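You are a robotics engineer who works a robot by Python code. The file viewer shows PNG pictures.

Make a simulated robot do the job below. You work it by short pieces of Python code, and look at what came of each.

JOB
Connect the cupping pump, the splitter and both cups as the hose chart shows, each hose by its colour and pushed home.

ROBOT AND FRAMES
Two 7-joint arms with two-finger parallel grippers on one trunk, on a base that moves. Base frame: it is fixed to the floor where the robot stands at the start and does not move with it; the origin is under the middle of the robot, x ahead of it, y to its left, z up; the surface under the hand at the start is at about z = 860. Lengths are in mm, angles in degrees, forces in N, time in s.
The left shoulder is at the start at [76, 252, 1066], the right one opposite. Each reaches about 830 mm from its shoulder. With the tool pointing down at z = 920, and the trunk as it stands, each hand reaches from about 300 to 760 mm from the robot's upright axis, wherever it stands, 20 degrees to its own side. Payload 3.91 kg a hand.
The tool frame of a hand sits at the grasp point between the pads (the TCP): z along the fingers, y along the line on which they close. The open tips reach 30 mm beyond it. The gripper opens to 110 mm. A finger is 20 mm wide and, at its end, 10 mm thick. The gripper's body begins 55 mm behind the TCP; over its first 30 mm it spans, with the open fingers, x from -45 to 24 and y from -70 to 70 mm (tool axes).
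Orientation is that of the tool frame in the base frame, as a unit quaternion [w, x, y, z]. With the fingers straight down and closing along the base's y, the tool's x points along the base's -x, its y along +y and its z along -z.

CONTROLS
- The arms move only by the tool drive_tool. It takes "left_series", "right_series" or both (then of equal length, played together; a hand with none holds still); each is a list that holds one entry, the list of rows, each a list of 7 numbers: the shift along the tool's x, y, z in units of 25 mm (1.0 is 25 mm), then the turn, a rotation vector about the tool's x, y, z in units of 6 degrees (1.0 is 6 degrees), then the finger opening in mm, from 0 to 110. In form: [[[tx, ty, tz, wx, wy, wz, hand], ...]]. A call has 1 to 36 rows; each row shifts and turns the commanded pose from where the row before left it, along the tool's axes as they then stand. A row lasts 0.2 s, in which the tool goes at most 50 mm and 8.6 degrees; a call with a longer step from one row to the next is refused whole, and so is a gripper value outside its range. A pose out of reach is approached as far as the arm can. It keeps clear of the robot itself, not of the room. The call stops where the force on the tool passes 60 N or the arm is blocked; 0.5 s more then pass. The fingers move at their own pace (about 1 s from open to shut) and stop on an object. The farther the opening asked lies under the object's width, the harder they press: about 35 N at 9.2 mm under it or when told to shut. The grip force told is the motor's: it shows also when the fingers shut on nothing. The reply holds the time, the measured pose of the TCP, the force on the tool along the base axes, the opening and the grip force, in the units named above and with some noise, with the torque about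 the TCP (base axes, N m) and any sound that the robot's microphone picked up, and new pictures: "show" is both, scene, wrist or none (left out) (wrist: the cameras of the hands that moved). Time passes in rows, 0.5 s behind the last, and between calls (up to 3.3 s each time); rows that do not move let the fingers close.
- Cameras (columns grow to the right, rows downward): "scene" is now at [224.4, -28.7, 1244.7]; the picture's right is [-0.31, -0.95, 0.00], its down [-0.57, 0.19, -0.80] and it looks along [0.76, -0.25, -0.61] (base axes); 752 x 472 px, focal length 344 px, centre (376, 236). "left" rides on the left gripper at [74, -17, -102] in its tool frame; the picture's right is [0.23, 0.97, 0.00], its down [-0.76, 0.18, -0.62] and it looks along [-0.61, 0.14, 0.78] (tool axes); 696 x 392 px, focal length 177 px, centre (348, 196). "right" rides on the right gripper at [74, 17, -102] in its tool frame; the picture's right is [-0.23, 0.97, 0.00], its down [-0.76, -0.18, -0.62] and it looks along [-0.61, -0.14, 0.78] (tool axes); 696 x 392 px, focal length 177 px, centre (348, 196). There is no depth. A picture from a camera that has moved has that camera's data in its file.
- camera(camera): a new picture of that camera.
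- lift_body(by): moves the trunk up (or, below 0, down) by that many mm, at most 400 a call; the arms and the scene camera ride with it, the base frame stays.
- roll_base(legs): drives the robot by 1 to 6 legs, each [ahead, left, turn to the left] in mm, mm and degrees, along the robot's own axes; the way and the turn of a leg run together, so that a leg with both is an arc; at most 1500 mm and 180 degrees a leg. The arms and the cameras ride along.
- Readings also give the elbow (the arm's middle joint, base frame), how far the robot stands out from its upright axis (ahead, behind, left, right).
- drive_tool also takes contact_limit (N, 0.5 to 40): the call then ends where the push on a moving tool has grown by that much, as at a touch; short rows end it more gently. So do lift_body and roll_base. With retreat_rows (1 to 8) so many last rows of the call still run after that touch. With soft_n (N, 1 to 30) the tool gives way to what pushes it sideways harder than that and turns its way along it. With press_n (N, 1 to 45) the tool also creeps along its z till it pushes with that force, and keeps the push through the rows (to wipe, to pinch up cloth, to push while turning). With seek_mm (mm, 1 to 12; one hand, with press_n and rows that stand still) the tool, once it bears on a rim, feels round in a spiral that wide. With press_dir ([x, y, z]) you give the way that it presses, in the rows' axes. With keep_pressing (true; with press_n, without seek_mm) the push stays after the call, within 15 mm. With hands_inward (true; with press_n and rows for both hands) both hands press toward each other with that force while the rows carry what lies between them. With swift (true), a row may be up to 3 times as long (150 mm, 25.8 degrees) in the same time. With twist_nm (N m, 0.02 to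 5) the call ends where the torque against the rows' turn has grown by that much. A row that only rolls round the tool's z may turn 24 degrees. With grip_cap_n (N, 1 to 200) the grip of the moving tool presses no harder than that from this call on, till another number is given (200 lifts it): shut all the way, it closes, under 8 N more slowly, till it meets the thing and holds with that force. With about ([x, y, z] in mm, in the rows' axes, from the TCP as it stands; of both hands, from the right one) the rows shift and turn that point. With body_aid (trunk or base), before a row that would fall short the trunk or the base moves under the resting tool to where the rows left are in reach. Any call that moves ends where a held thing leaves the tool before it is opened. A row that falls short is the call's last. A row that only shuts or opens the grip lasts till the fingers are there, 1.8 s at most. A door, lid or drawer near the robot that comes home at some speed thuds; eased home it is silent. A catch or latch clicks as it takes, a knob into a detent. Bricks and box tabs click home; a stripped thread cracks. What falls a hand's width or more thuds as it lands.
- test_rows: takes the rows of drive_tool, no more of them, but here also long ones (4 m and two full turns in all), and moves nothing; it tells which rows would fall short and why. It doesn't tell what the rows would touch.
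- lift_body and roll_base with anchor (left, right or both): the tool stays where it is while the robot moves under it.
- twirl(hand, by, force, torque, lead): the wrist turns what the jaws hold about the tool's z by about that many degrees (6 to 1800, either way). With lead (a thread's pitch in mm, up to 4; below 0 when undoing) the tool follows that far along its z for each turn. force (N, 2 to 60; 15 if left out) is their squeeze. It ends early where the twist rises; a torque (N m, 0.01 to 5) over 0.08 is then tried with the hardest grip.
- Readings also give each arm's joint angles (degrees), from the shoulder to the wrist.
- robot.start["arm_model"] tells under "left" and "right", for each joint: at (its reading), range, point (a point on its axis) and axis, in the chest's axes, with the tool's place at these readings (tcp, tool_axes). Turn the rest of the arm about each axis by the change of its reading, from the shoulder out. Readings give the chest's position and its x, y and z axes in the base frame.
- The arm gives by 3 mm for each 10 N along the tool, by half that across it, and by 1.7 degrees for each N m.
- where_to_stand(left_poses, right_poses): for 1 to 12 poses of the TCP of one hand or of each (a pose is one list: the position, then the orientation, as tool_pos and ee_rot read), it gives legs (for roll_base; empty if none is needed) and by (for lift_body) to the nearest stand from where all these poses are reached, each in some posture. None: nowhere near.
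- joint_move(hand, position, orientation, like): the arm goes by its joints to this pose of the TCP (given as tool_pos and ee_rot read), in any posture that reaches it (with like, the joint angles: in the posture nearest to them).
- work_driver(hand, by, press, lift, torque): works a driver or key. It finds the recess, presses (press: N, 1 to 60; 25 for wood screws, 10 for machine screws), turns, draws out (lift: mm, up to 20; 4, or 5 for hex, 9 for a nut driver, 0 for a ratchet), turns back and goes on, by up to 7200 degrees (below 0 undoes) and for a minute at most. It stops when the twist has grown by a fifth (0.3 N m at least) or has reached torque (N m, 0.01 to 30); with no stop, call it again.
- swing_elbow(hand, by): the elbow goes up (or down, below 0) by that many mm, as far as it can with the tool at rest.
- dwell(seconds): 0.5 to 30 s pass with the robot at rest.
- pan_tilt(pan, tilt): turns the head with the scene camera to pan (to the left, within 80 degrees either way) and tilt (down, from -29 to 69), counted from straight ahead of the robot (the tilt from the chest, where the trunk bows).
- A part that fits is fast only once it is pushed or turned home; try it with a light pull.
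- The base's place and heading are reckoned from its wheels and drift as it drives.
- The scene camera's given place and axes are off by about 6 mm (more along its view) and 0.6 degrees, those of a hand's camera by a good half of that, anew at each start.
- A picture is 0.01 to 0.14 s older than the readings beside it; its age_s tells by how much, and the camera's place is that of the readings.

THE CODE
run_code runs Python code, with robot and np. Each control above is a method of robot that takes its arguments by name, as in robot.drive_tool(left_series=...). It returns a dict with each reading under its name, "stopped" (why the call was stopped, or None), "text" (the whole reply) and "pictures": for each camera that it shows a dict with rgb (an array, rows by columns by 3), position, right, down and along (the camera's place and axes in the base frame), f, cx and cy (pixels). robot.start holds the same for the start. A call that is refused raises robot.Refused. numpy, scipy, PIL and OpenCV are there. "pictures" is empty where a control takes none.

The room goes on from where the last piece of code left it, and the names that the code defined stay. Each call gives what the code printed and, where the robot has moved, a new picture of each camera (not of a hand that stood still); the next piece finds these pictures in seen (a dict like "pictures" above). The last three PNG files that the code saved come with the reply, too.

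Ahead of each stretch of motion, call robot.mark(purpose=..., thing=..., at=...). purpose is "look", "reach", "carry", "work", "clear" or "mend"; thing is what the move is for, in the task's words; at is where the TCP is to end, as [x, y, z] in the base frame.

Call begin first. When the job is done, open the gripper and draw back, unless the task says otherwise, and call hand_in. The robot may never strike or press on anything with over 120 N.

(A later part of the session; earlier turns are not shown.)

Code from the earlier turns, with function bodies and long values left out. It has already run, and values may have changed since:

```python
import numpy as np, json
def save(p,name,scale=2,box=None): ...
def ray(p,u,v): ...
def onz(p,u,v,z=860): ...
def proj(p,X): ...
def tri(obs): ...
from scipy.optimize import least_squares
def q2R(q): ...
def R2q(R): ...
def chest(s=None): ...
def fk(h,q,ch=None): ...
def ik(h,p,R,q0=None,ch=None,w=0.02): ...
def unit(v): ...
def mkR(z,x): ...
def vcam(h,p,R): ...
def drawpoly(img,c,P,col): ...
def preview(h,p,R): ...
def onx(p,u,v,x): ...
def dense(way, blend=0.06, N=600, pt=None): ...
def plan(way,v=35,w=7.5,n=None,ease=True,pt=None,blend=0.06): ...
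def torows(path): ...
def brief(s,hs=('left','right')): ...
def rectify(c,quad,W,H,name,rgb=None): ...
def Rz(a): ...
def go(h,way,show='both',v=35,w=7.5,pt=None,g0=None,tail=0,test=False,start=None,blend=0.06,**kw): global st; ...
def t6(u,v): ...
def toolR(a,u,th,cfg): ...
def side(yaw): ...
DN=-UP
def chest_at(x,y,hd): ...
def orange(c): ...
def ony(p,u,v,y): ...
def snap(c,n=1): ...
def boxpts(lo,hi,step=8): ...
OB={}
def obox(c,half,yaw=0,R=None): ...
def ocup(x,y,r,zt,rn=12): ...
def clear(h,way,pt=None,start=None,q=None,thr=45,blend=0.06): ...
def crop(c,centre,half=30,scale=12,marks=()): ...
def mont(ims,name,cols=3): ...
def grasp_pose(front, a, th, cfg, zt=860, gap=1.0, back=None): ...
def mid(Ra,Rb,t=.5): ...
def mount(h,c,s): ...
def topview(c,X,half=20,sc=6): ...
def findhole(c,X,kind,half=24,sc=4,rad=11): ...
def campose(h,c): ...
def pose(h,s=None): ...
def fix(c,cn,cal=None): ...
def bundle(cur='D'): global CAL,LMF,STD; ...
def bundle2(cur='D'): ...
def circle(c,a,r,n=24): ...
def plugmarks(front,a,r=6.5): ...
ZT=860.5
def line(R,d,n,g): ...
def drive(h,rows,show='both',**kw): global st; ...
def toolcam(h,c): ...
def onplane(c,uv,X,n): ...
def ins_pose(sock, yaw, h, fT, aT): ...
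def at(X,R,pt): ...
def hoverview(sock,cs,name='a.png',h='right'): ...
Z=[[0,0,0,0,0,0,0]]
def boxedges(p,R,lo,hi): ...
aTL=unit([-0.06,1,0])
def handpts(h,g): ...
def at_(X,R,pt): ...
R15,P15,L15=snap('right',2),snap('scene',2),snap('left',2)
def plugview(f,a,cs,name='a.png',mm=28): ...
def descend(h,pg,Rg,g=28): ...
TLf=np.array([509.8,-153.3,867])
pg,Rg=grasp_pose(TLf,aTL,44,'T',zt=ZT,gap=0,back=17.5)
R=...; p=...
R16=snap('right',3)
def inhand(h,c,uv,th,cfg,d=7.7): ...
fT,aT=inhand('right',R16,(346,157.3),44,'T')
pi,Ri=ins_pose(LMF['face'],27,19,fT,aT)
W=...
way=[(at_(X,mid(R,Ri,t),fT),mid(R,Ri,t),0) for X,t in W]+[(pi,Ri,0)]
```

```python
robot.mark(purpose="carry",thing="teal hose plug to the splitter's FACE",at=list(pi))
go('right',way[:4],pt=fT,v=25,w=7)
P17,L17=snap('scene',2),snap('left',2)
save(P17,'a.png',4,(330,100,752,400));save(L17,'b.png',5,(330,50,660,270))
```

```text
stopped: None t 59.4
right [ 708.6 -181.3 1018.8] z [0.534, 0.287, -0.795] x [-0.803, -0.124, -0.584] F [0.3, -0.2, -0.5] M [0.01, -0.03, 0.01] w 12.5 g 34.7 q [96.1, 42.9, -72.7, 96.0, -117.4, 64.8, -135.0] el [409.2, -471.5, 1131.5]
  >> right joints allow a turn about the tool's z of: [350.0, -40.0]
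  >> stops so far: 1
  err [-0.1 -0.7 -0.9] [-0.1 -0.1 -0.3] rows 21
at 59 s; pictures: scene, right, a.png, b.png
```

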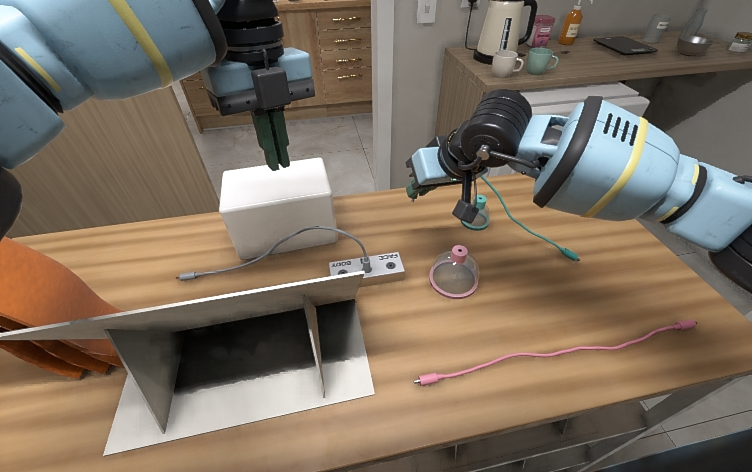

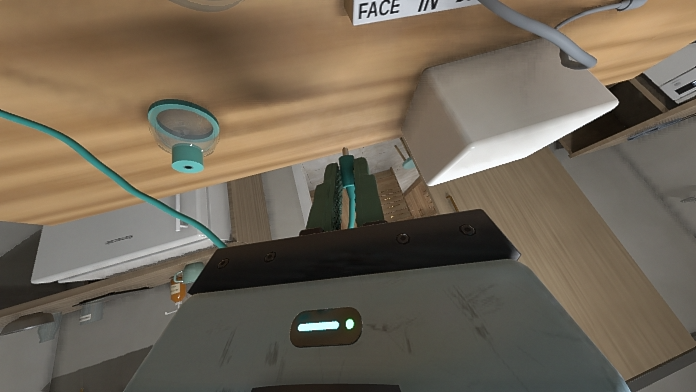

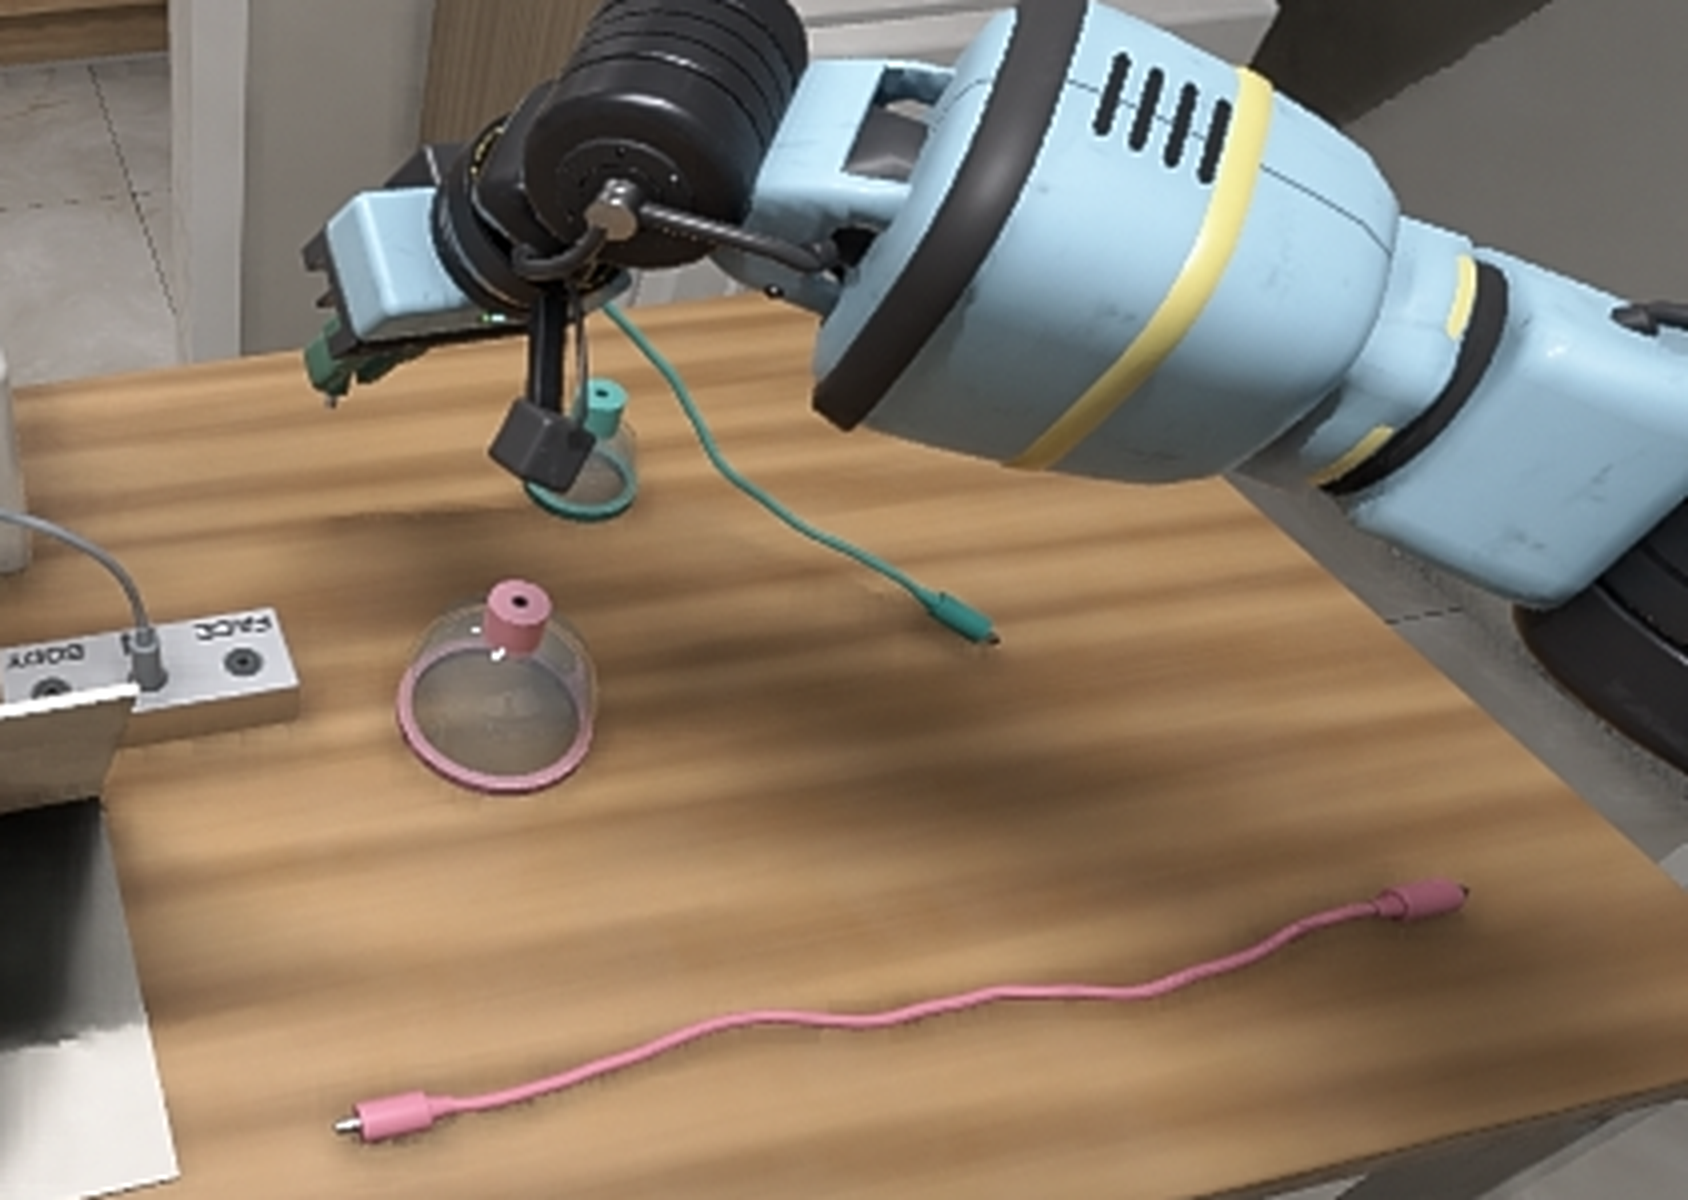

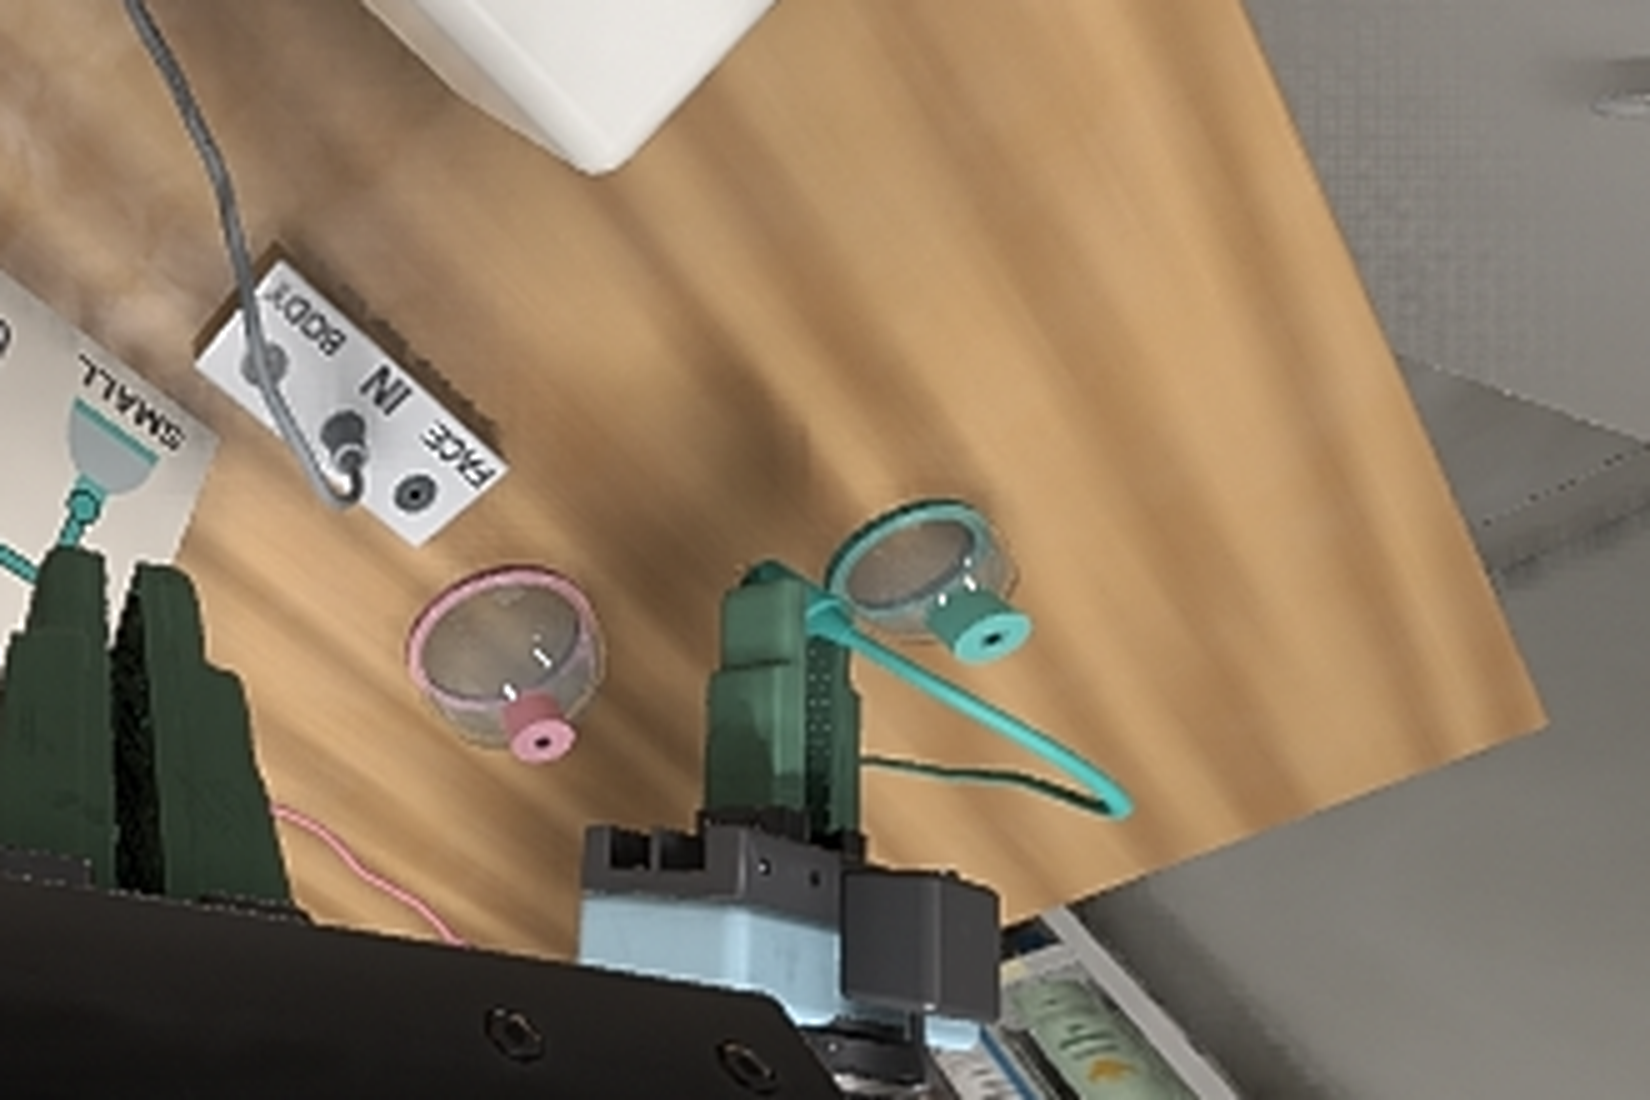

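```python
go('right',way[4:],pt=fT,v=22,w=6)
R18,P18,L18=snap('right',3),snap('scene',3),snap('left',3)
hoverview(LMF['face'],[(R18,'right'),(P18,'scene'),(L18,'left')]);save(L18,'b.png',5,(330,50,660,270))
print(findhole(fix(R18,'right'),LMF['face'],'ring')[:3],LMF['face'])
```

```text
stopped: None t 61.5
right [ 633.5 -126.8  940.9] z [0.615, 0.316, -0.722] x [-0.641, -0.332, -0.692] F [-0.9, 0.4, -0.8] M [0.01, 0.01, -0.01] w 12.5 g 34.5 q [85.9, 43.1, -79.4, 112.3, -142.8, 60.8, -126.8] el [393.0, -469.2, 1085.1]
  >> right joints allow a turn about the tool's z of: [350.0, -100.0]
  >> stops so far: 1
  err [1.3 1.  1.4] [-0.2  0.1  0.3] rows 8
tip [ 651.2 -117.1  898.9] a [-0.003, -0.003, -1.0] tip-sock [ 1.2  0.9 11.3]
(array([340.7, 134.8]), array([ 649.9, -119.1,  887.6]), 0.6526374303411522) [ 650.1 -118.1  887.6]
at 61 s; pictures: scene, right, a.png, b.png
```

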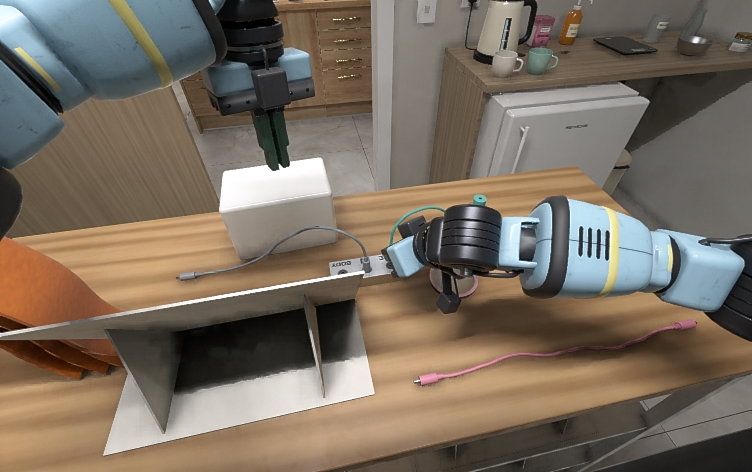

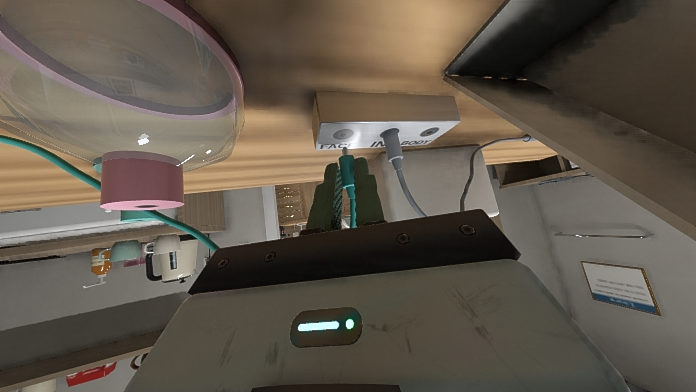

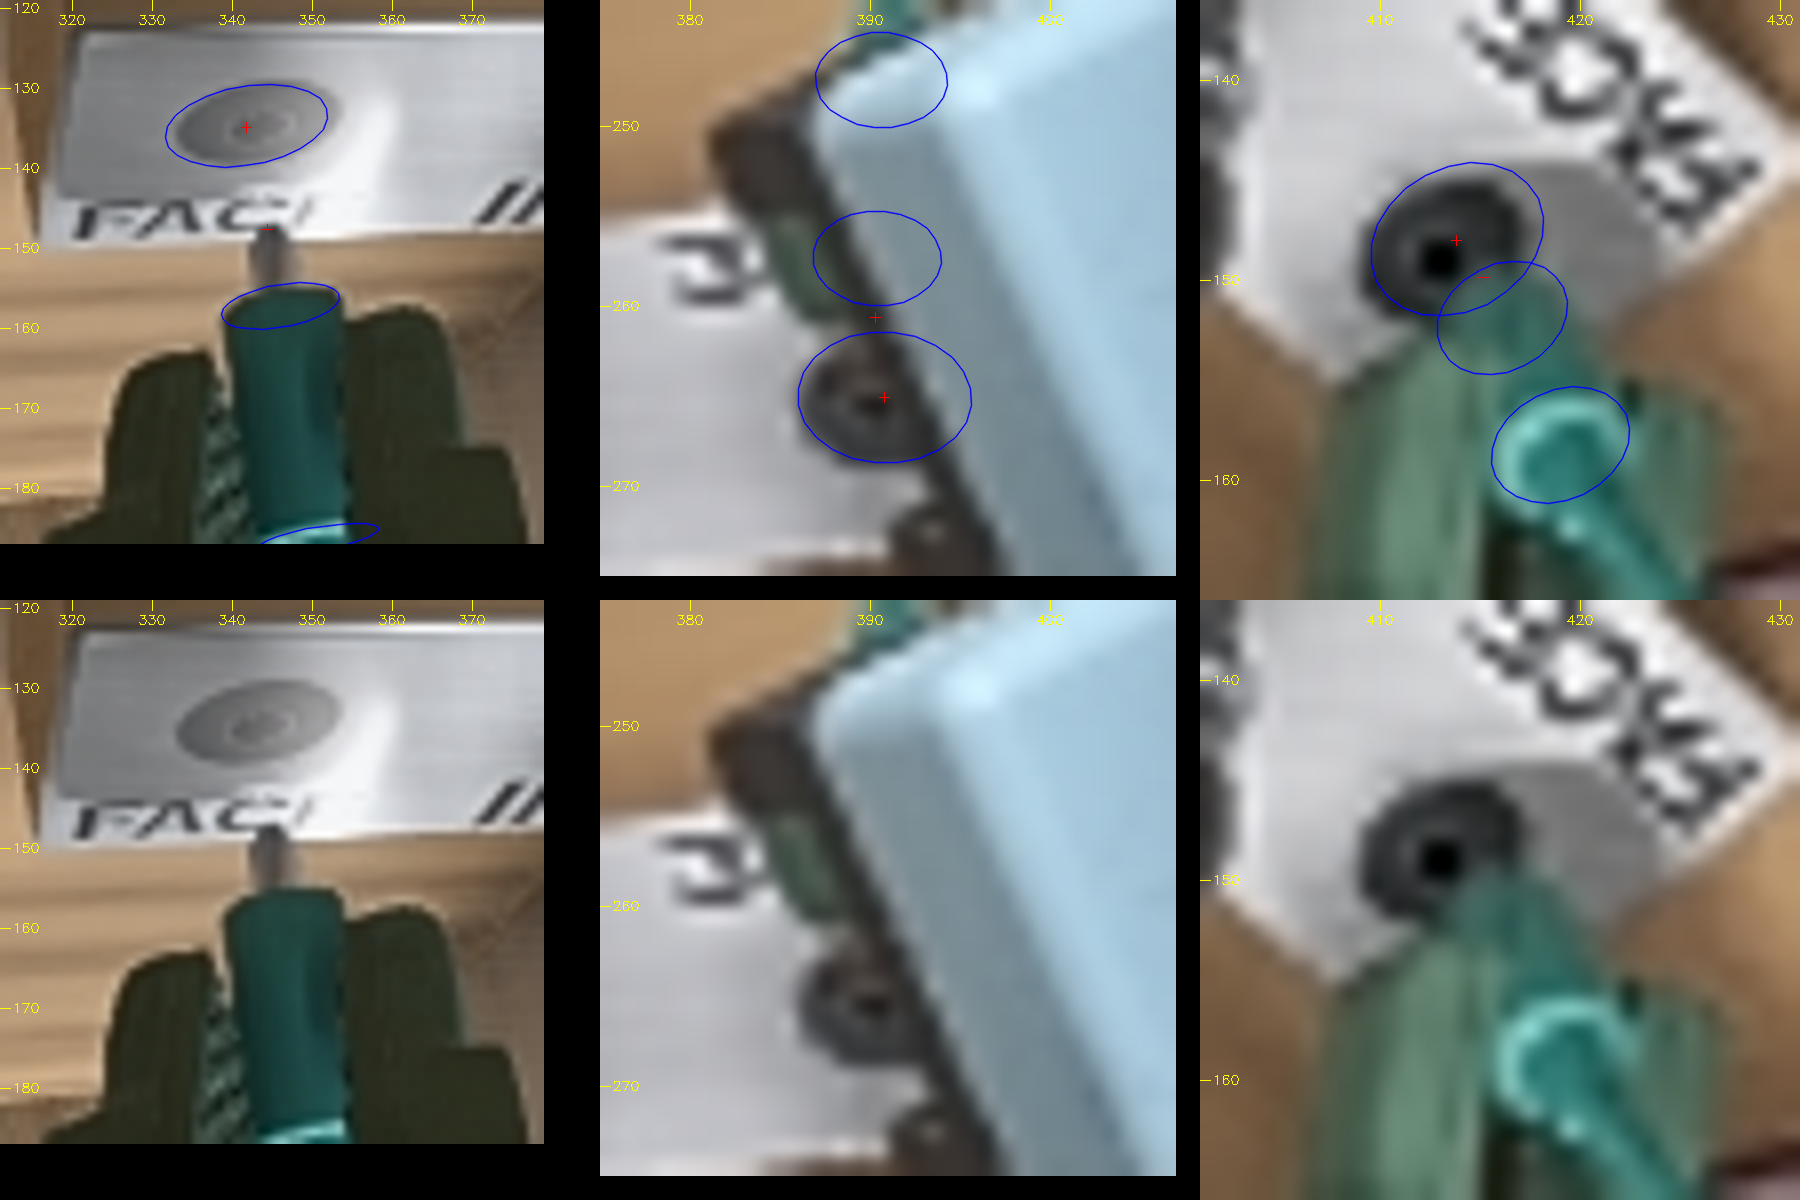

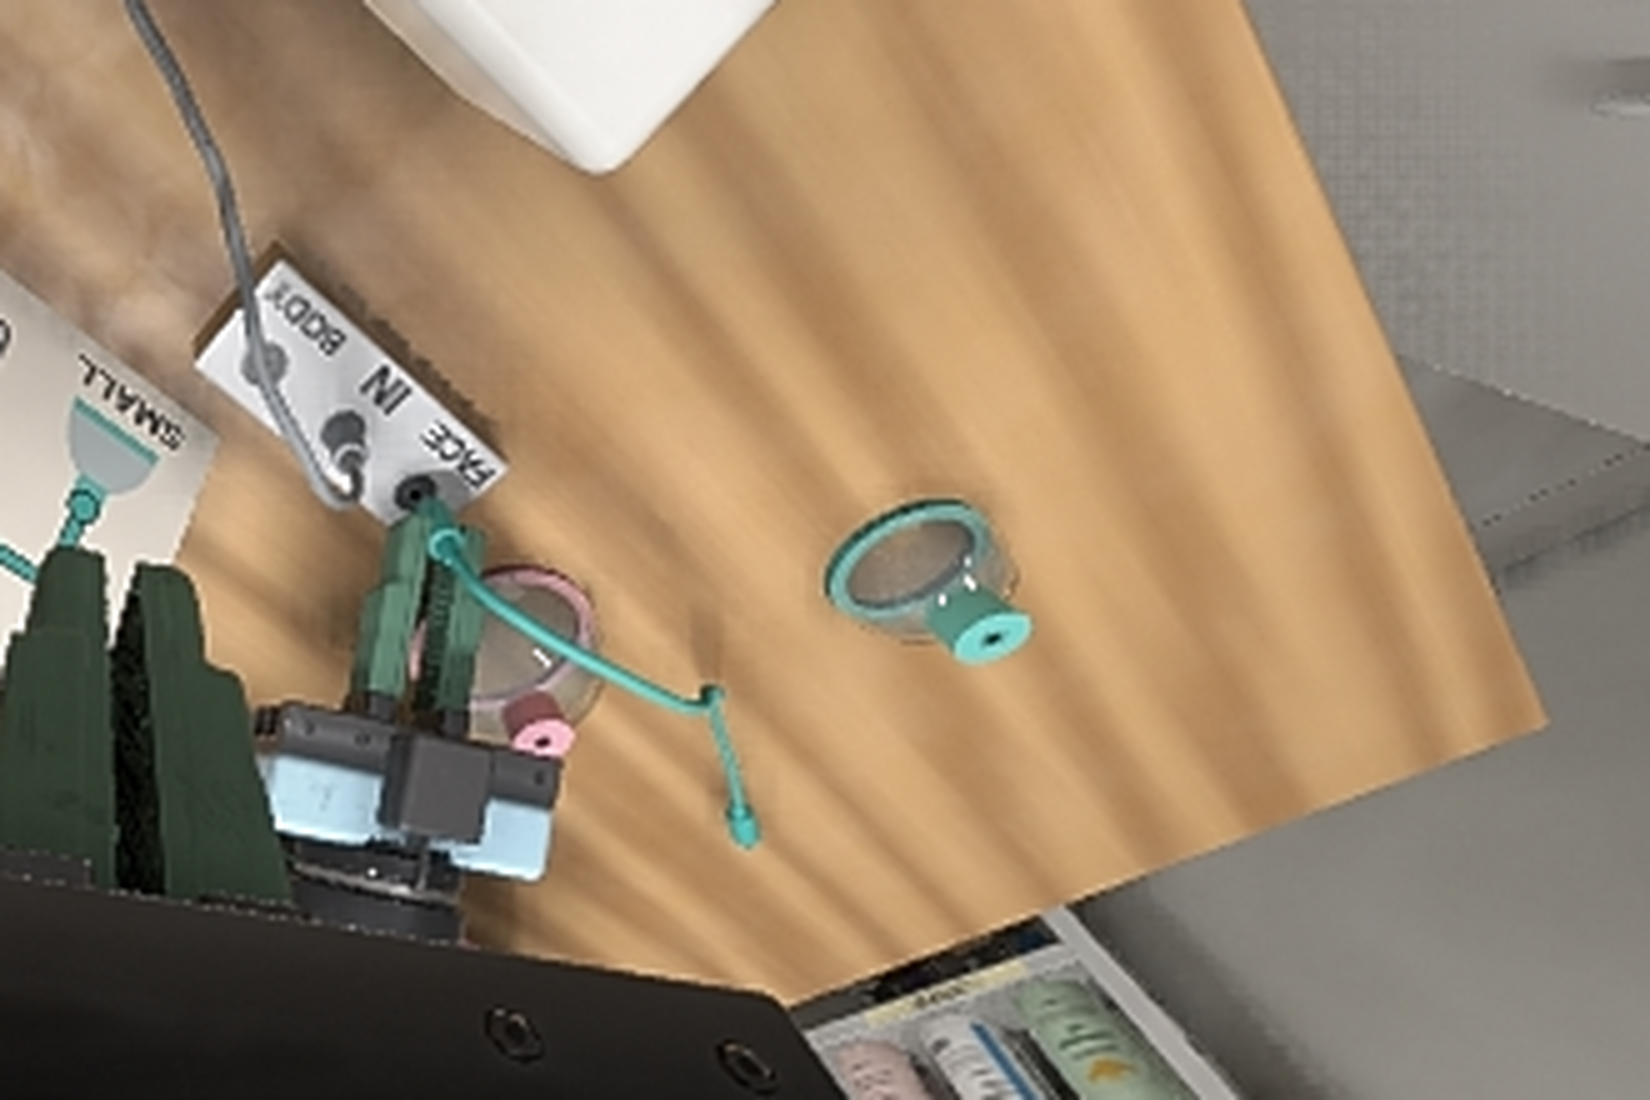

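```python
def offset(sock,obs,h='right'):
    # obs: (picture, camera name, socket pixel, distance of the plug feature ahead of the sleeve front, its pixel)
    p,R=pose(h);f=p+R@fT;a=R@aT
    def res(d):
        r=list(d/2.5)
        for c,cn,us,s,up in obs:
            c=fix(c,cn);X=f+s*a
            r+=list(((proj(c,X+d/2)-proj(c,sock-d/2))-(np.array(up)-us))/.35)
        return r
    d=least_squares(res,np.zeros(3)).x;o=f+9*a+d-sock;print('delta',d,'tip-sock',o);return o
def feed(o,ax=DN,h='right',lim=6):
    p,R=pose(h);gap=-(o@ax);lat=o+gap*ax
    rows=line(R,-lat+ax*max(gap-4,0),2,0)+line(R,ax*(min(gap,4)+10.5),9,0)
    p2,R2=drive(h,rows,contact_limit=lim,show='none');dep=(p2-p)@ax-gap;print('  depth',round(dep,1));return dep
o=offset(LMF['face'],[(R18,'right',(343.4,134.8),9,(344.8,147.2)),(L18,'left',(413,149),-26,(419.2,158.7))])
p,R=pose('right')
robot.mark(purpose="work",thing="teal hose plug into the splitter's FACE",at=list(p-o+9*DN))
dep=feed(o)
if dep>3:
    p,R=drive('right',Z*6,press_n=20,press_dir=[float(x) for x in R.T@DN])
hoverview(LMF['face'],[(snap('right',2),'right'),(snap('left',3),'left')])
```

```text
delta [ 1.7 -0.5 -1. ] tip-sock [ 2.8  0.4 10.3]
stopped: stopped in row 11 (right hand): the force on the tool changed by as much as was asked; the commanded pose now lies on the row's line, as far along as the tool got t 64.1
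right [ 629.9 -127.8  925.5] z [0.616, 0.314, -0.723] x [-0.642, -0.331, -0.691] F [1.0, 0.6, -0.1] M [0.0, -0.02, -0.01] w 12.5 g 35.4 q [84.3, 43.0, -80.0, 111.8, -145.0, 59.7, -126.2] el [390.0, -472.3, 1075.8]
  >> right joints allow a turn about the tool's z of: [350.0, -100.0]
  >> stops so far: 1
  >> stopped in row 11 (right hand): the force on the tool changed by as much as was asked; the commanded pose now lies on the row's line, as far along as the tool got
  true [ 629.9 -127.8  925.5]
  depth 5.1
stopped: None t 65.6
right [ 628.9 -126.1  920.5] z [0.632, 0.321, -0.705] x [-0.625, -0.326, -0.709] F [-3.4, -3.3, 20.2] M [0.05, -0.28, -0.07] w 12.5 g 35.1 q [83.0, 43.1, -80.1, 111.6, -147.5, 58.5, -125.4] el [384.9, -467.1, 1073.0]
  >> right joints allow a turn about the tool's z of: [350.0, -110.0]
  >> heard: snap
  >> stops so far: 1
  true [ 628.9 -126.1  920.5]
tip [ 647.5 -116.1  879. ] a [0.02, 0.004, -1.0] tip-sock [-2.6  1.9 -8.6]
at 66 s; pictures: scene, right, a.png
```

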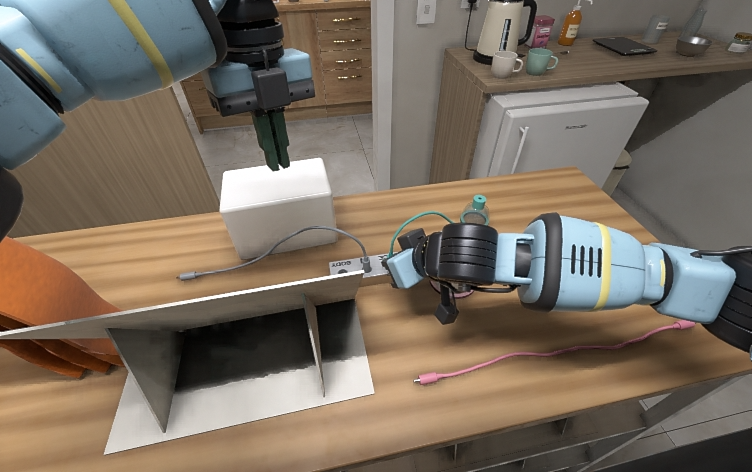

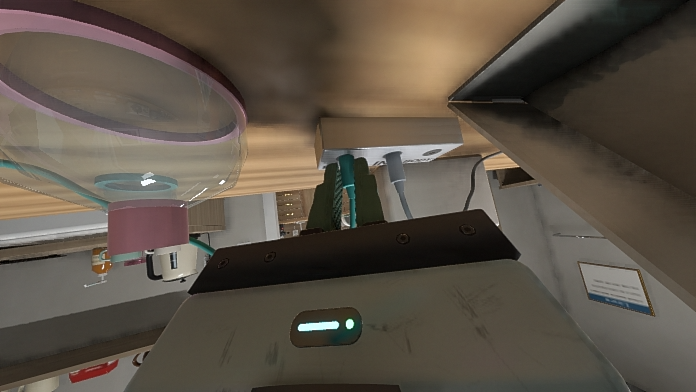

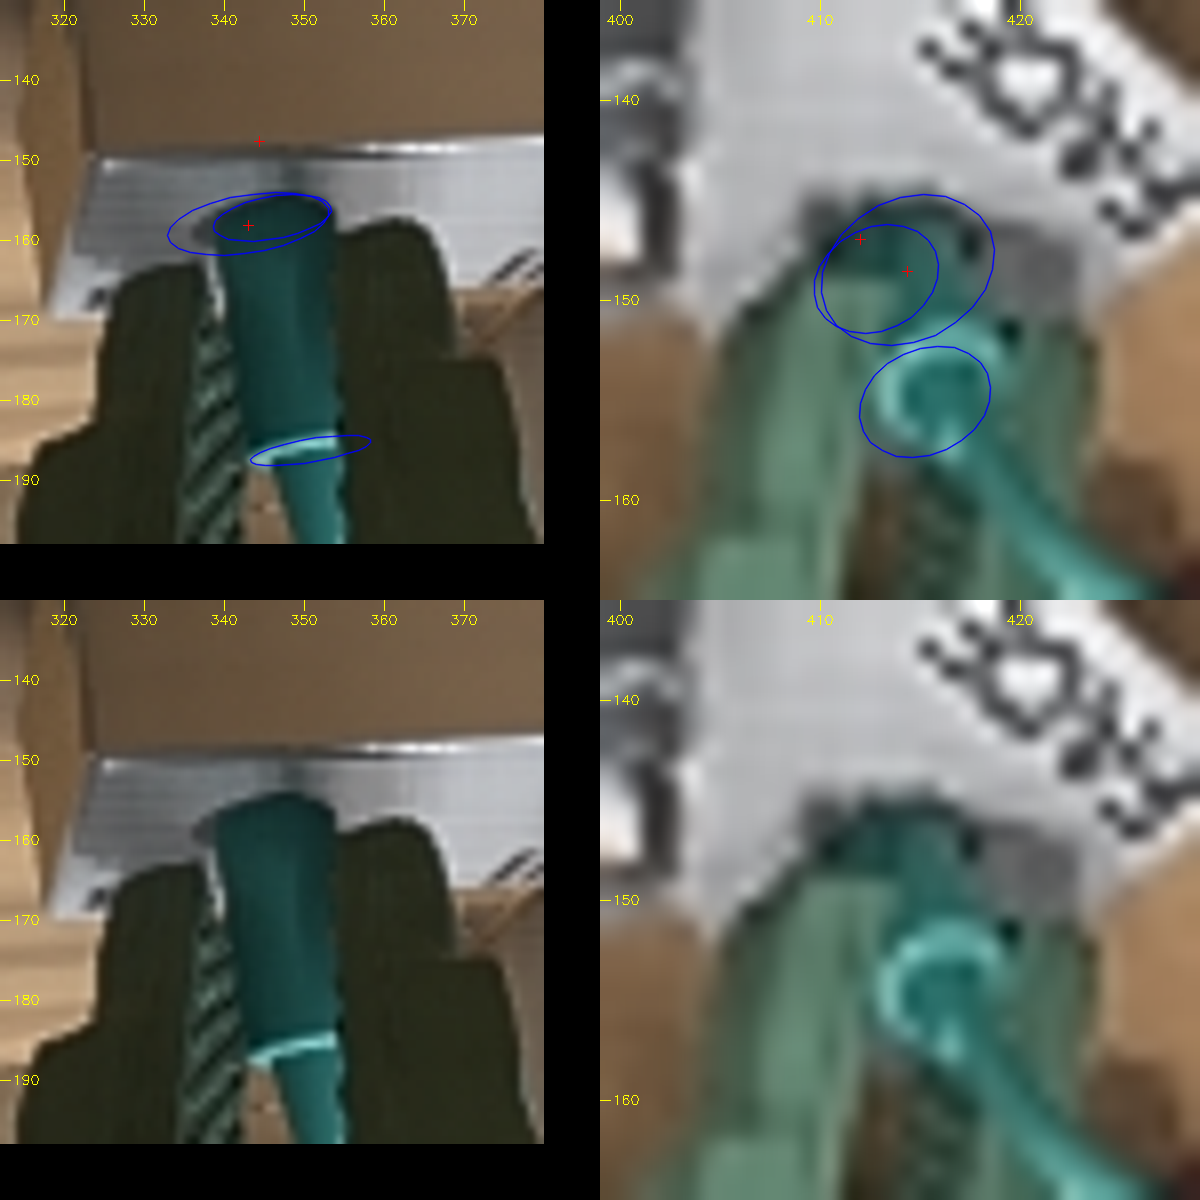

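```python
p,R=drive('right',line(R,[0,0,10.5],4,0)+Z*3,show='none')
L19=snap('left',3);c=fix(L19,'left')
mont([crop(c,(476,205),20,15),crop(c,(476,205),60,5)],'a.png')
```

```text
stopped: None t 67.1
right [ 629.9 -126.9  920.2] z [0.616, 0.319, -0.72] x [-0.641, -0.328, -0.694] F [-1.8, -0.1, 0.5] M [-0.02, 0.0, 0.02] w 12.5 g 35.3 q [83.6, 43.0, -80.0, 111.4, -145.5, 58.9, -126.1] el [387.7, -466.9, 1076.9]
  >> right joints allow a turn about the tool's z of: [350.0, -100.0]
  >> stops so far: 1
  true [ 629.9 -126.9  920.2]
at 67 s; pictures: scene, a.png
```

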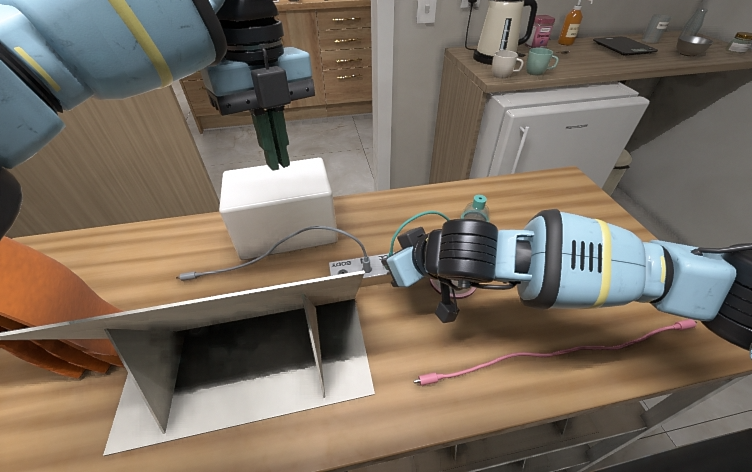

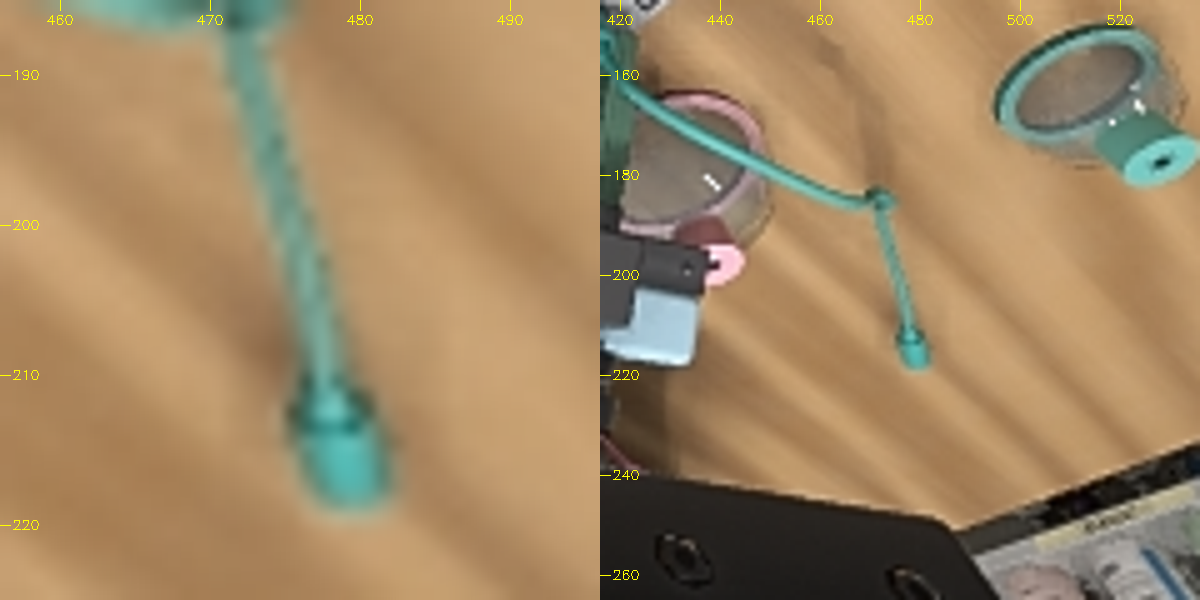

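```python
p,R=drive('right',line(R,[0,0,1.7],1,0)+Z*3,show='none')
P19,L19=snap('scene',3),snap('left',3)
mont([crop(P19,(315,250),60,8),crop(L19,(365,85),80,6)],'a.png');mont([crop(P19,(425,235),45,10),crop(L19,(445,175),45,10)],'b.png')
```

```text
stopped: None t 68.0
right [ 629.8 -128.6  920.4] z [0.614, 0.318, -0.722] x [-0.643, -0.329, -0.692] F [-0.7, 0.1, -3.7] M [-0.04, 0.06, 0.02] w 12.5 g 34.9 q [83.7, 43.0, -80.0, 111.5, -145.4, 59.1, -126.1] el [387.7, -466.9, 1076.9]
  >> right joints allow a turn about the tool's z of: [350.0, -100.0]
  >> stops so far: 1
  true [ 629.8 -128.6  920.4]
at 68 s; pictures: scene, a.png, b.png
```

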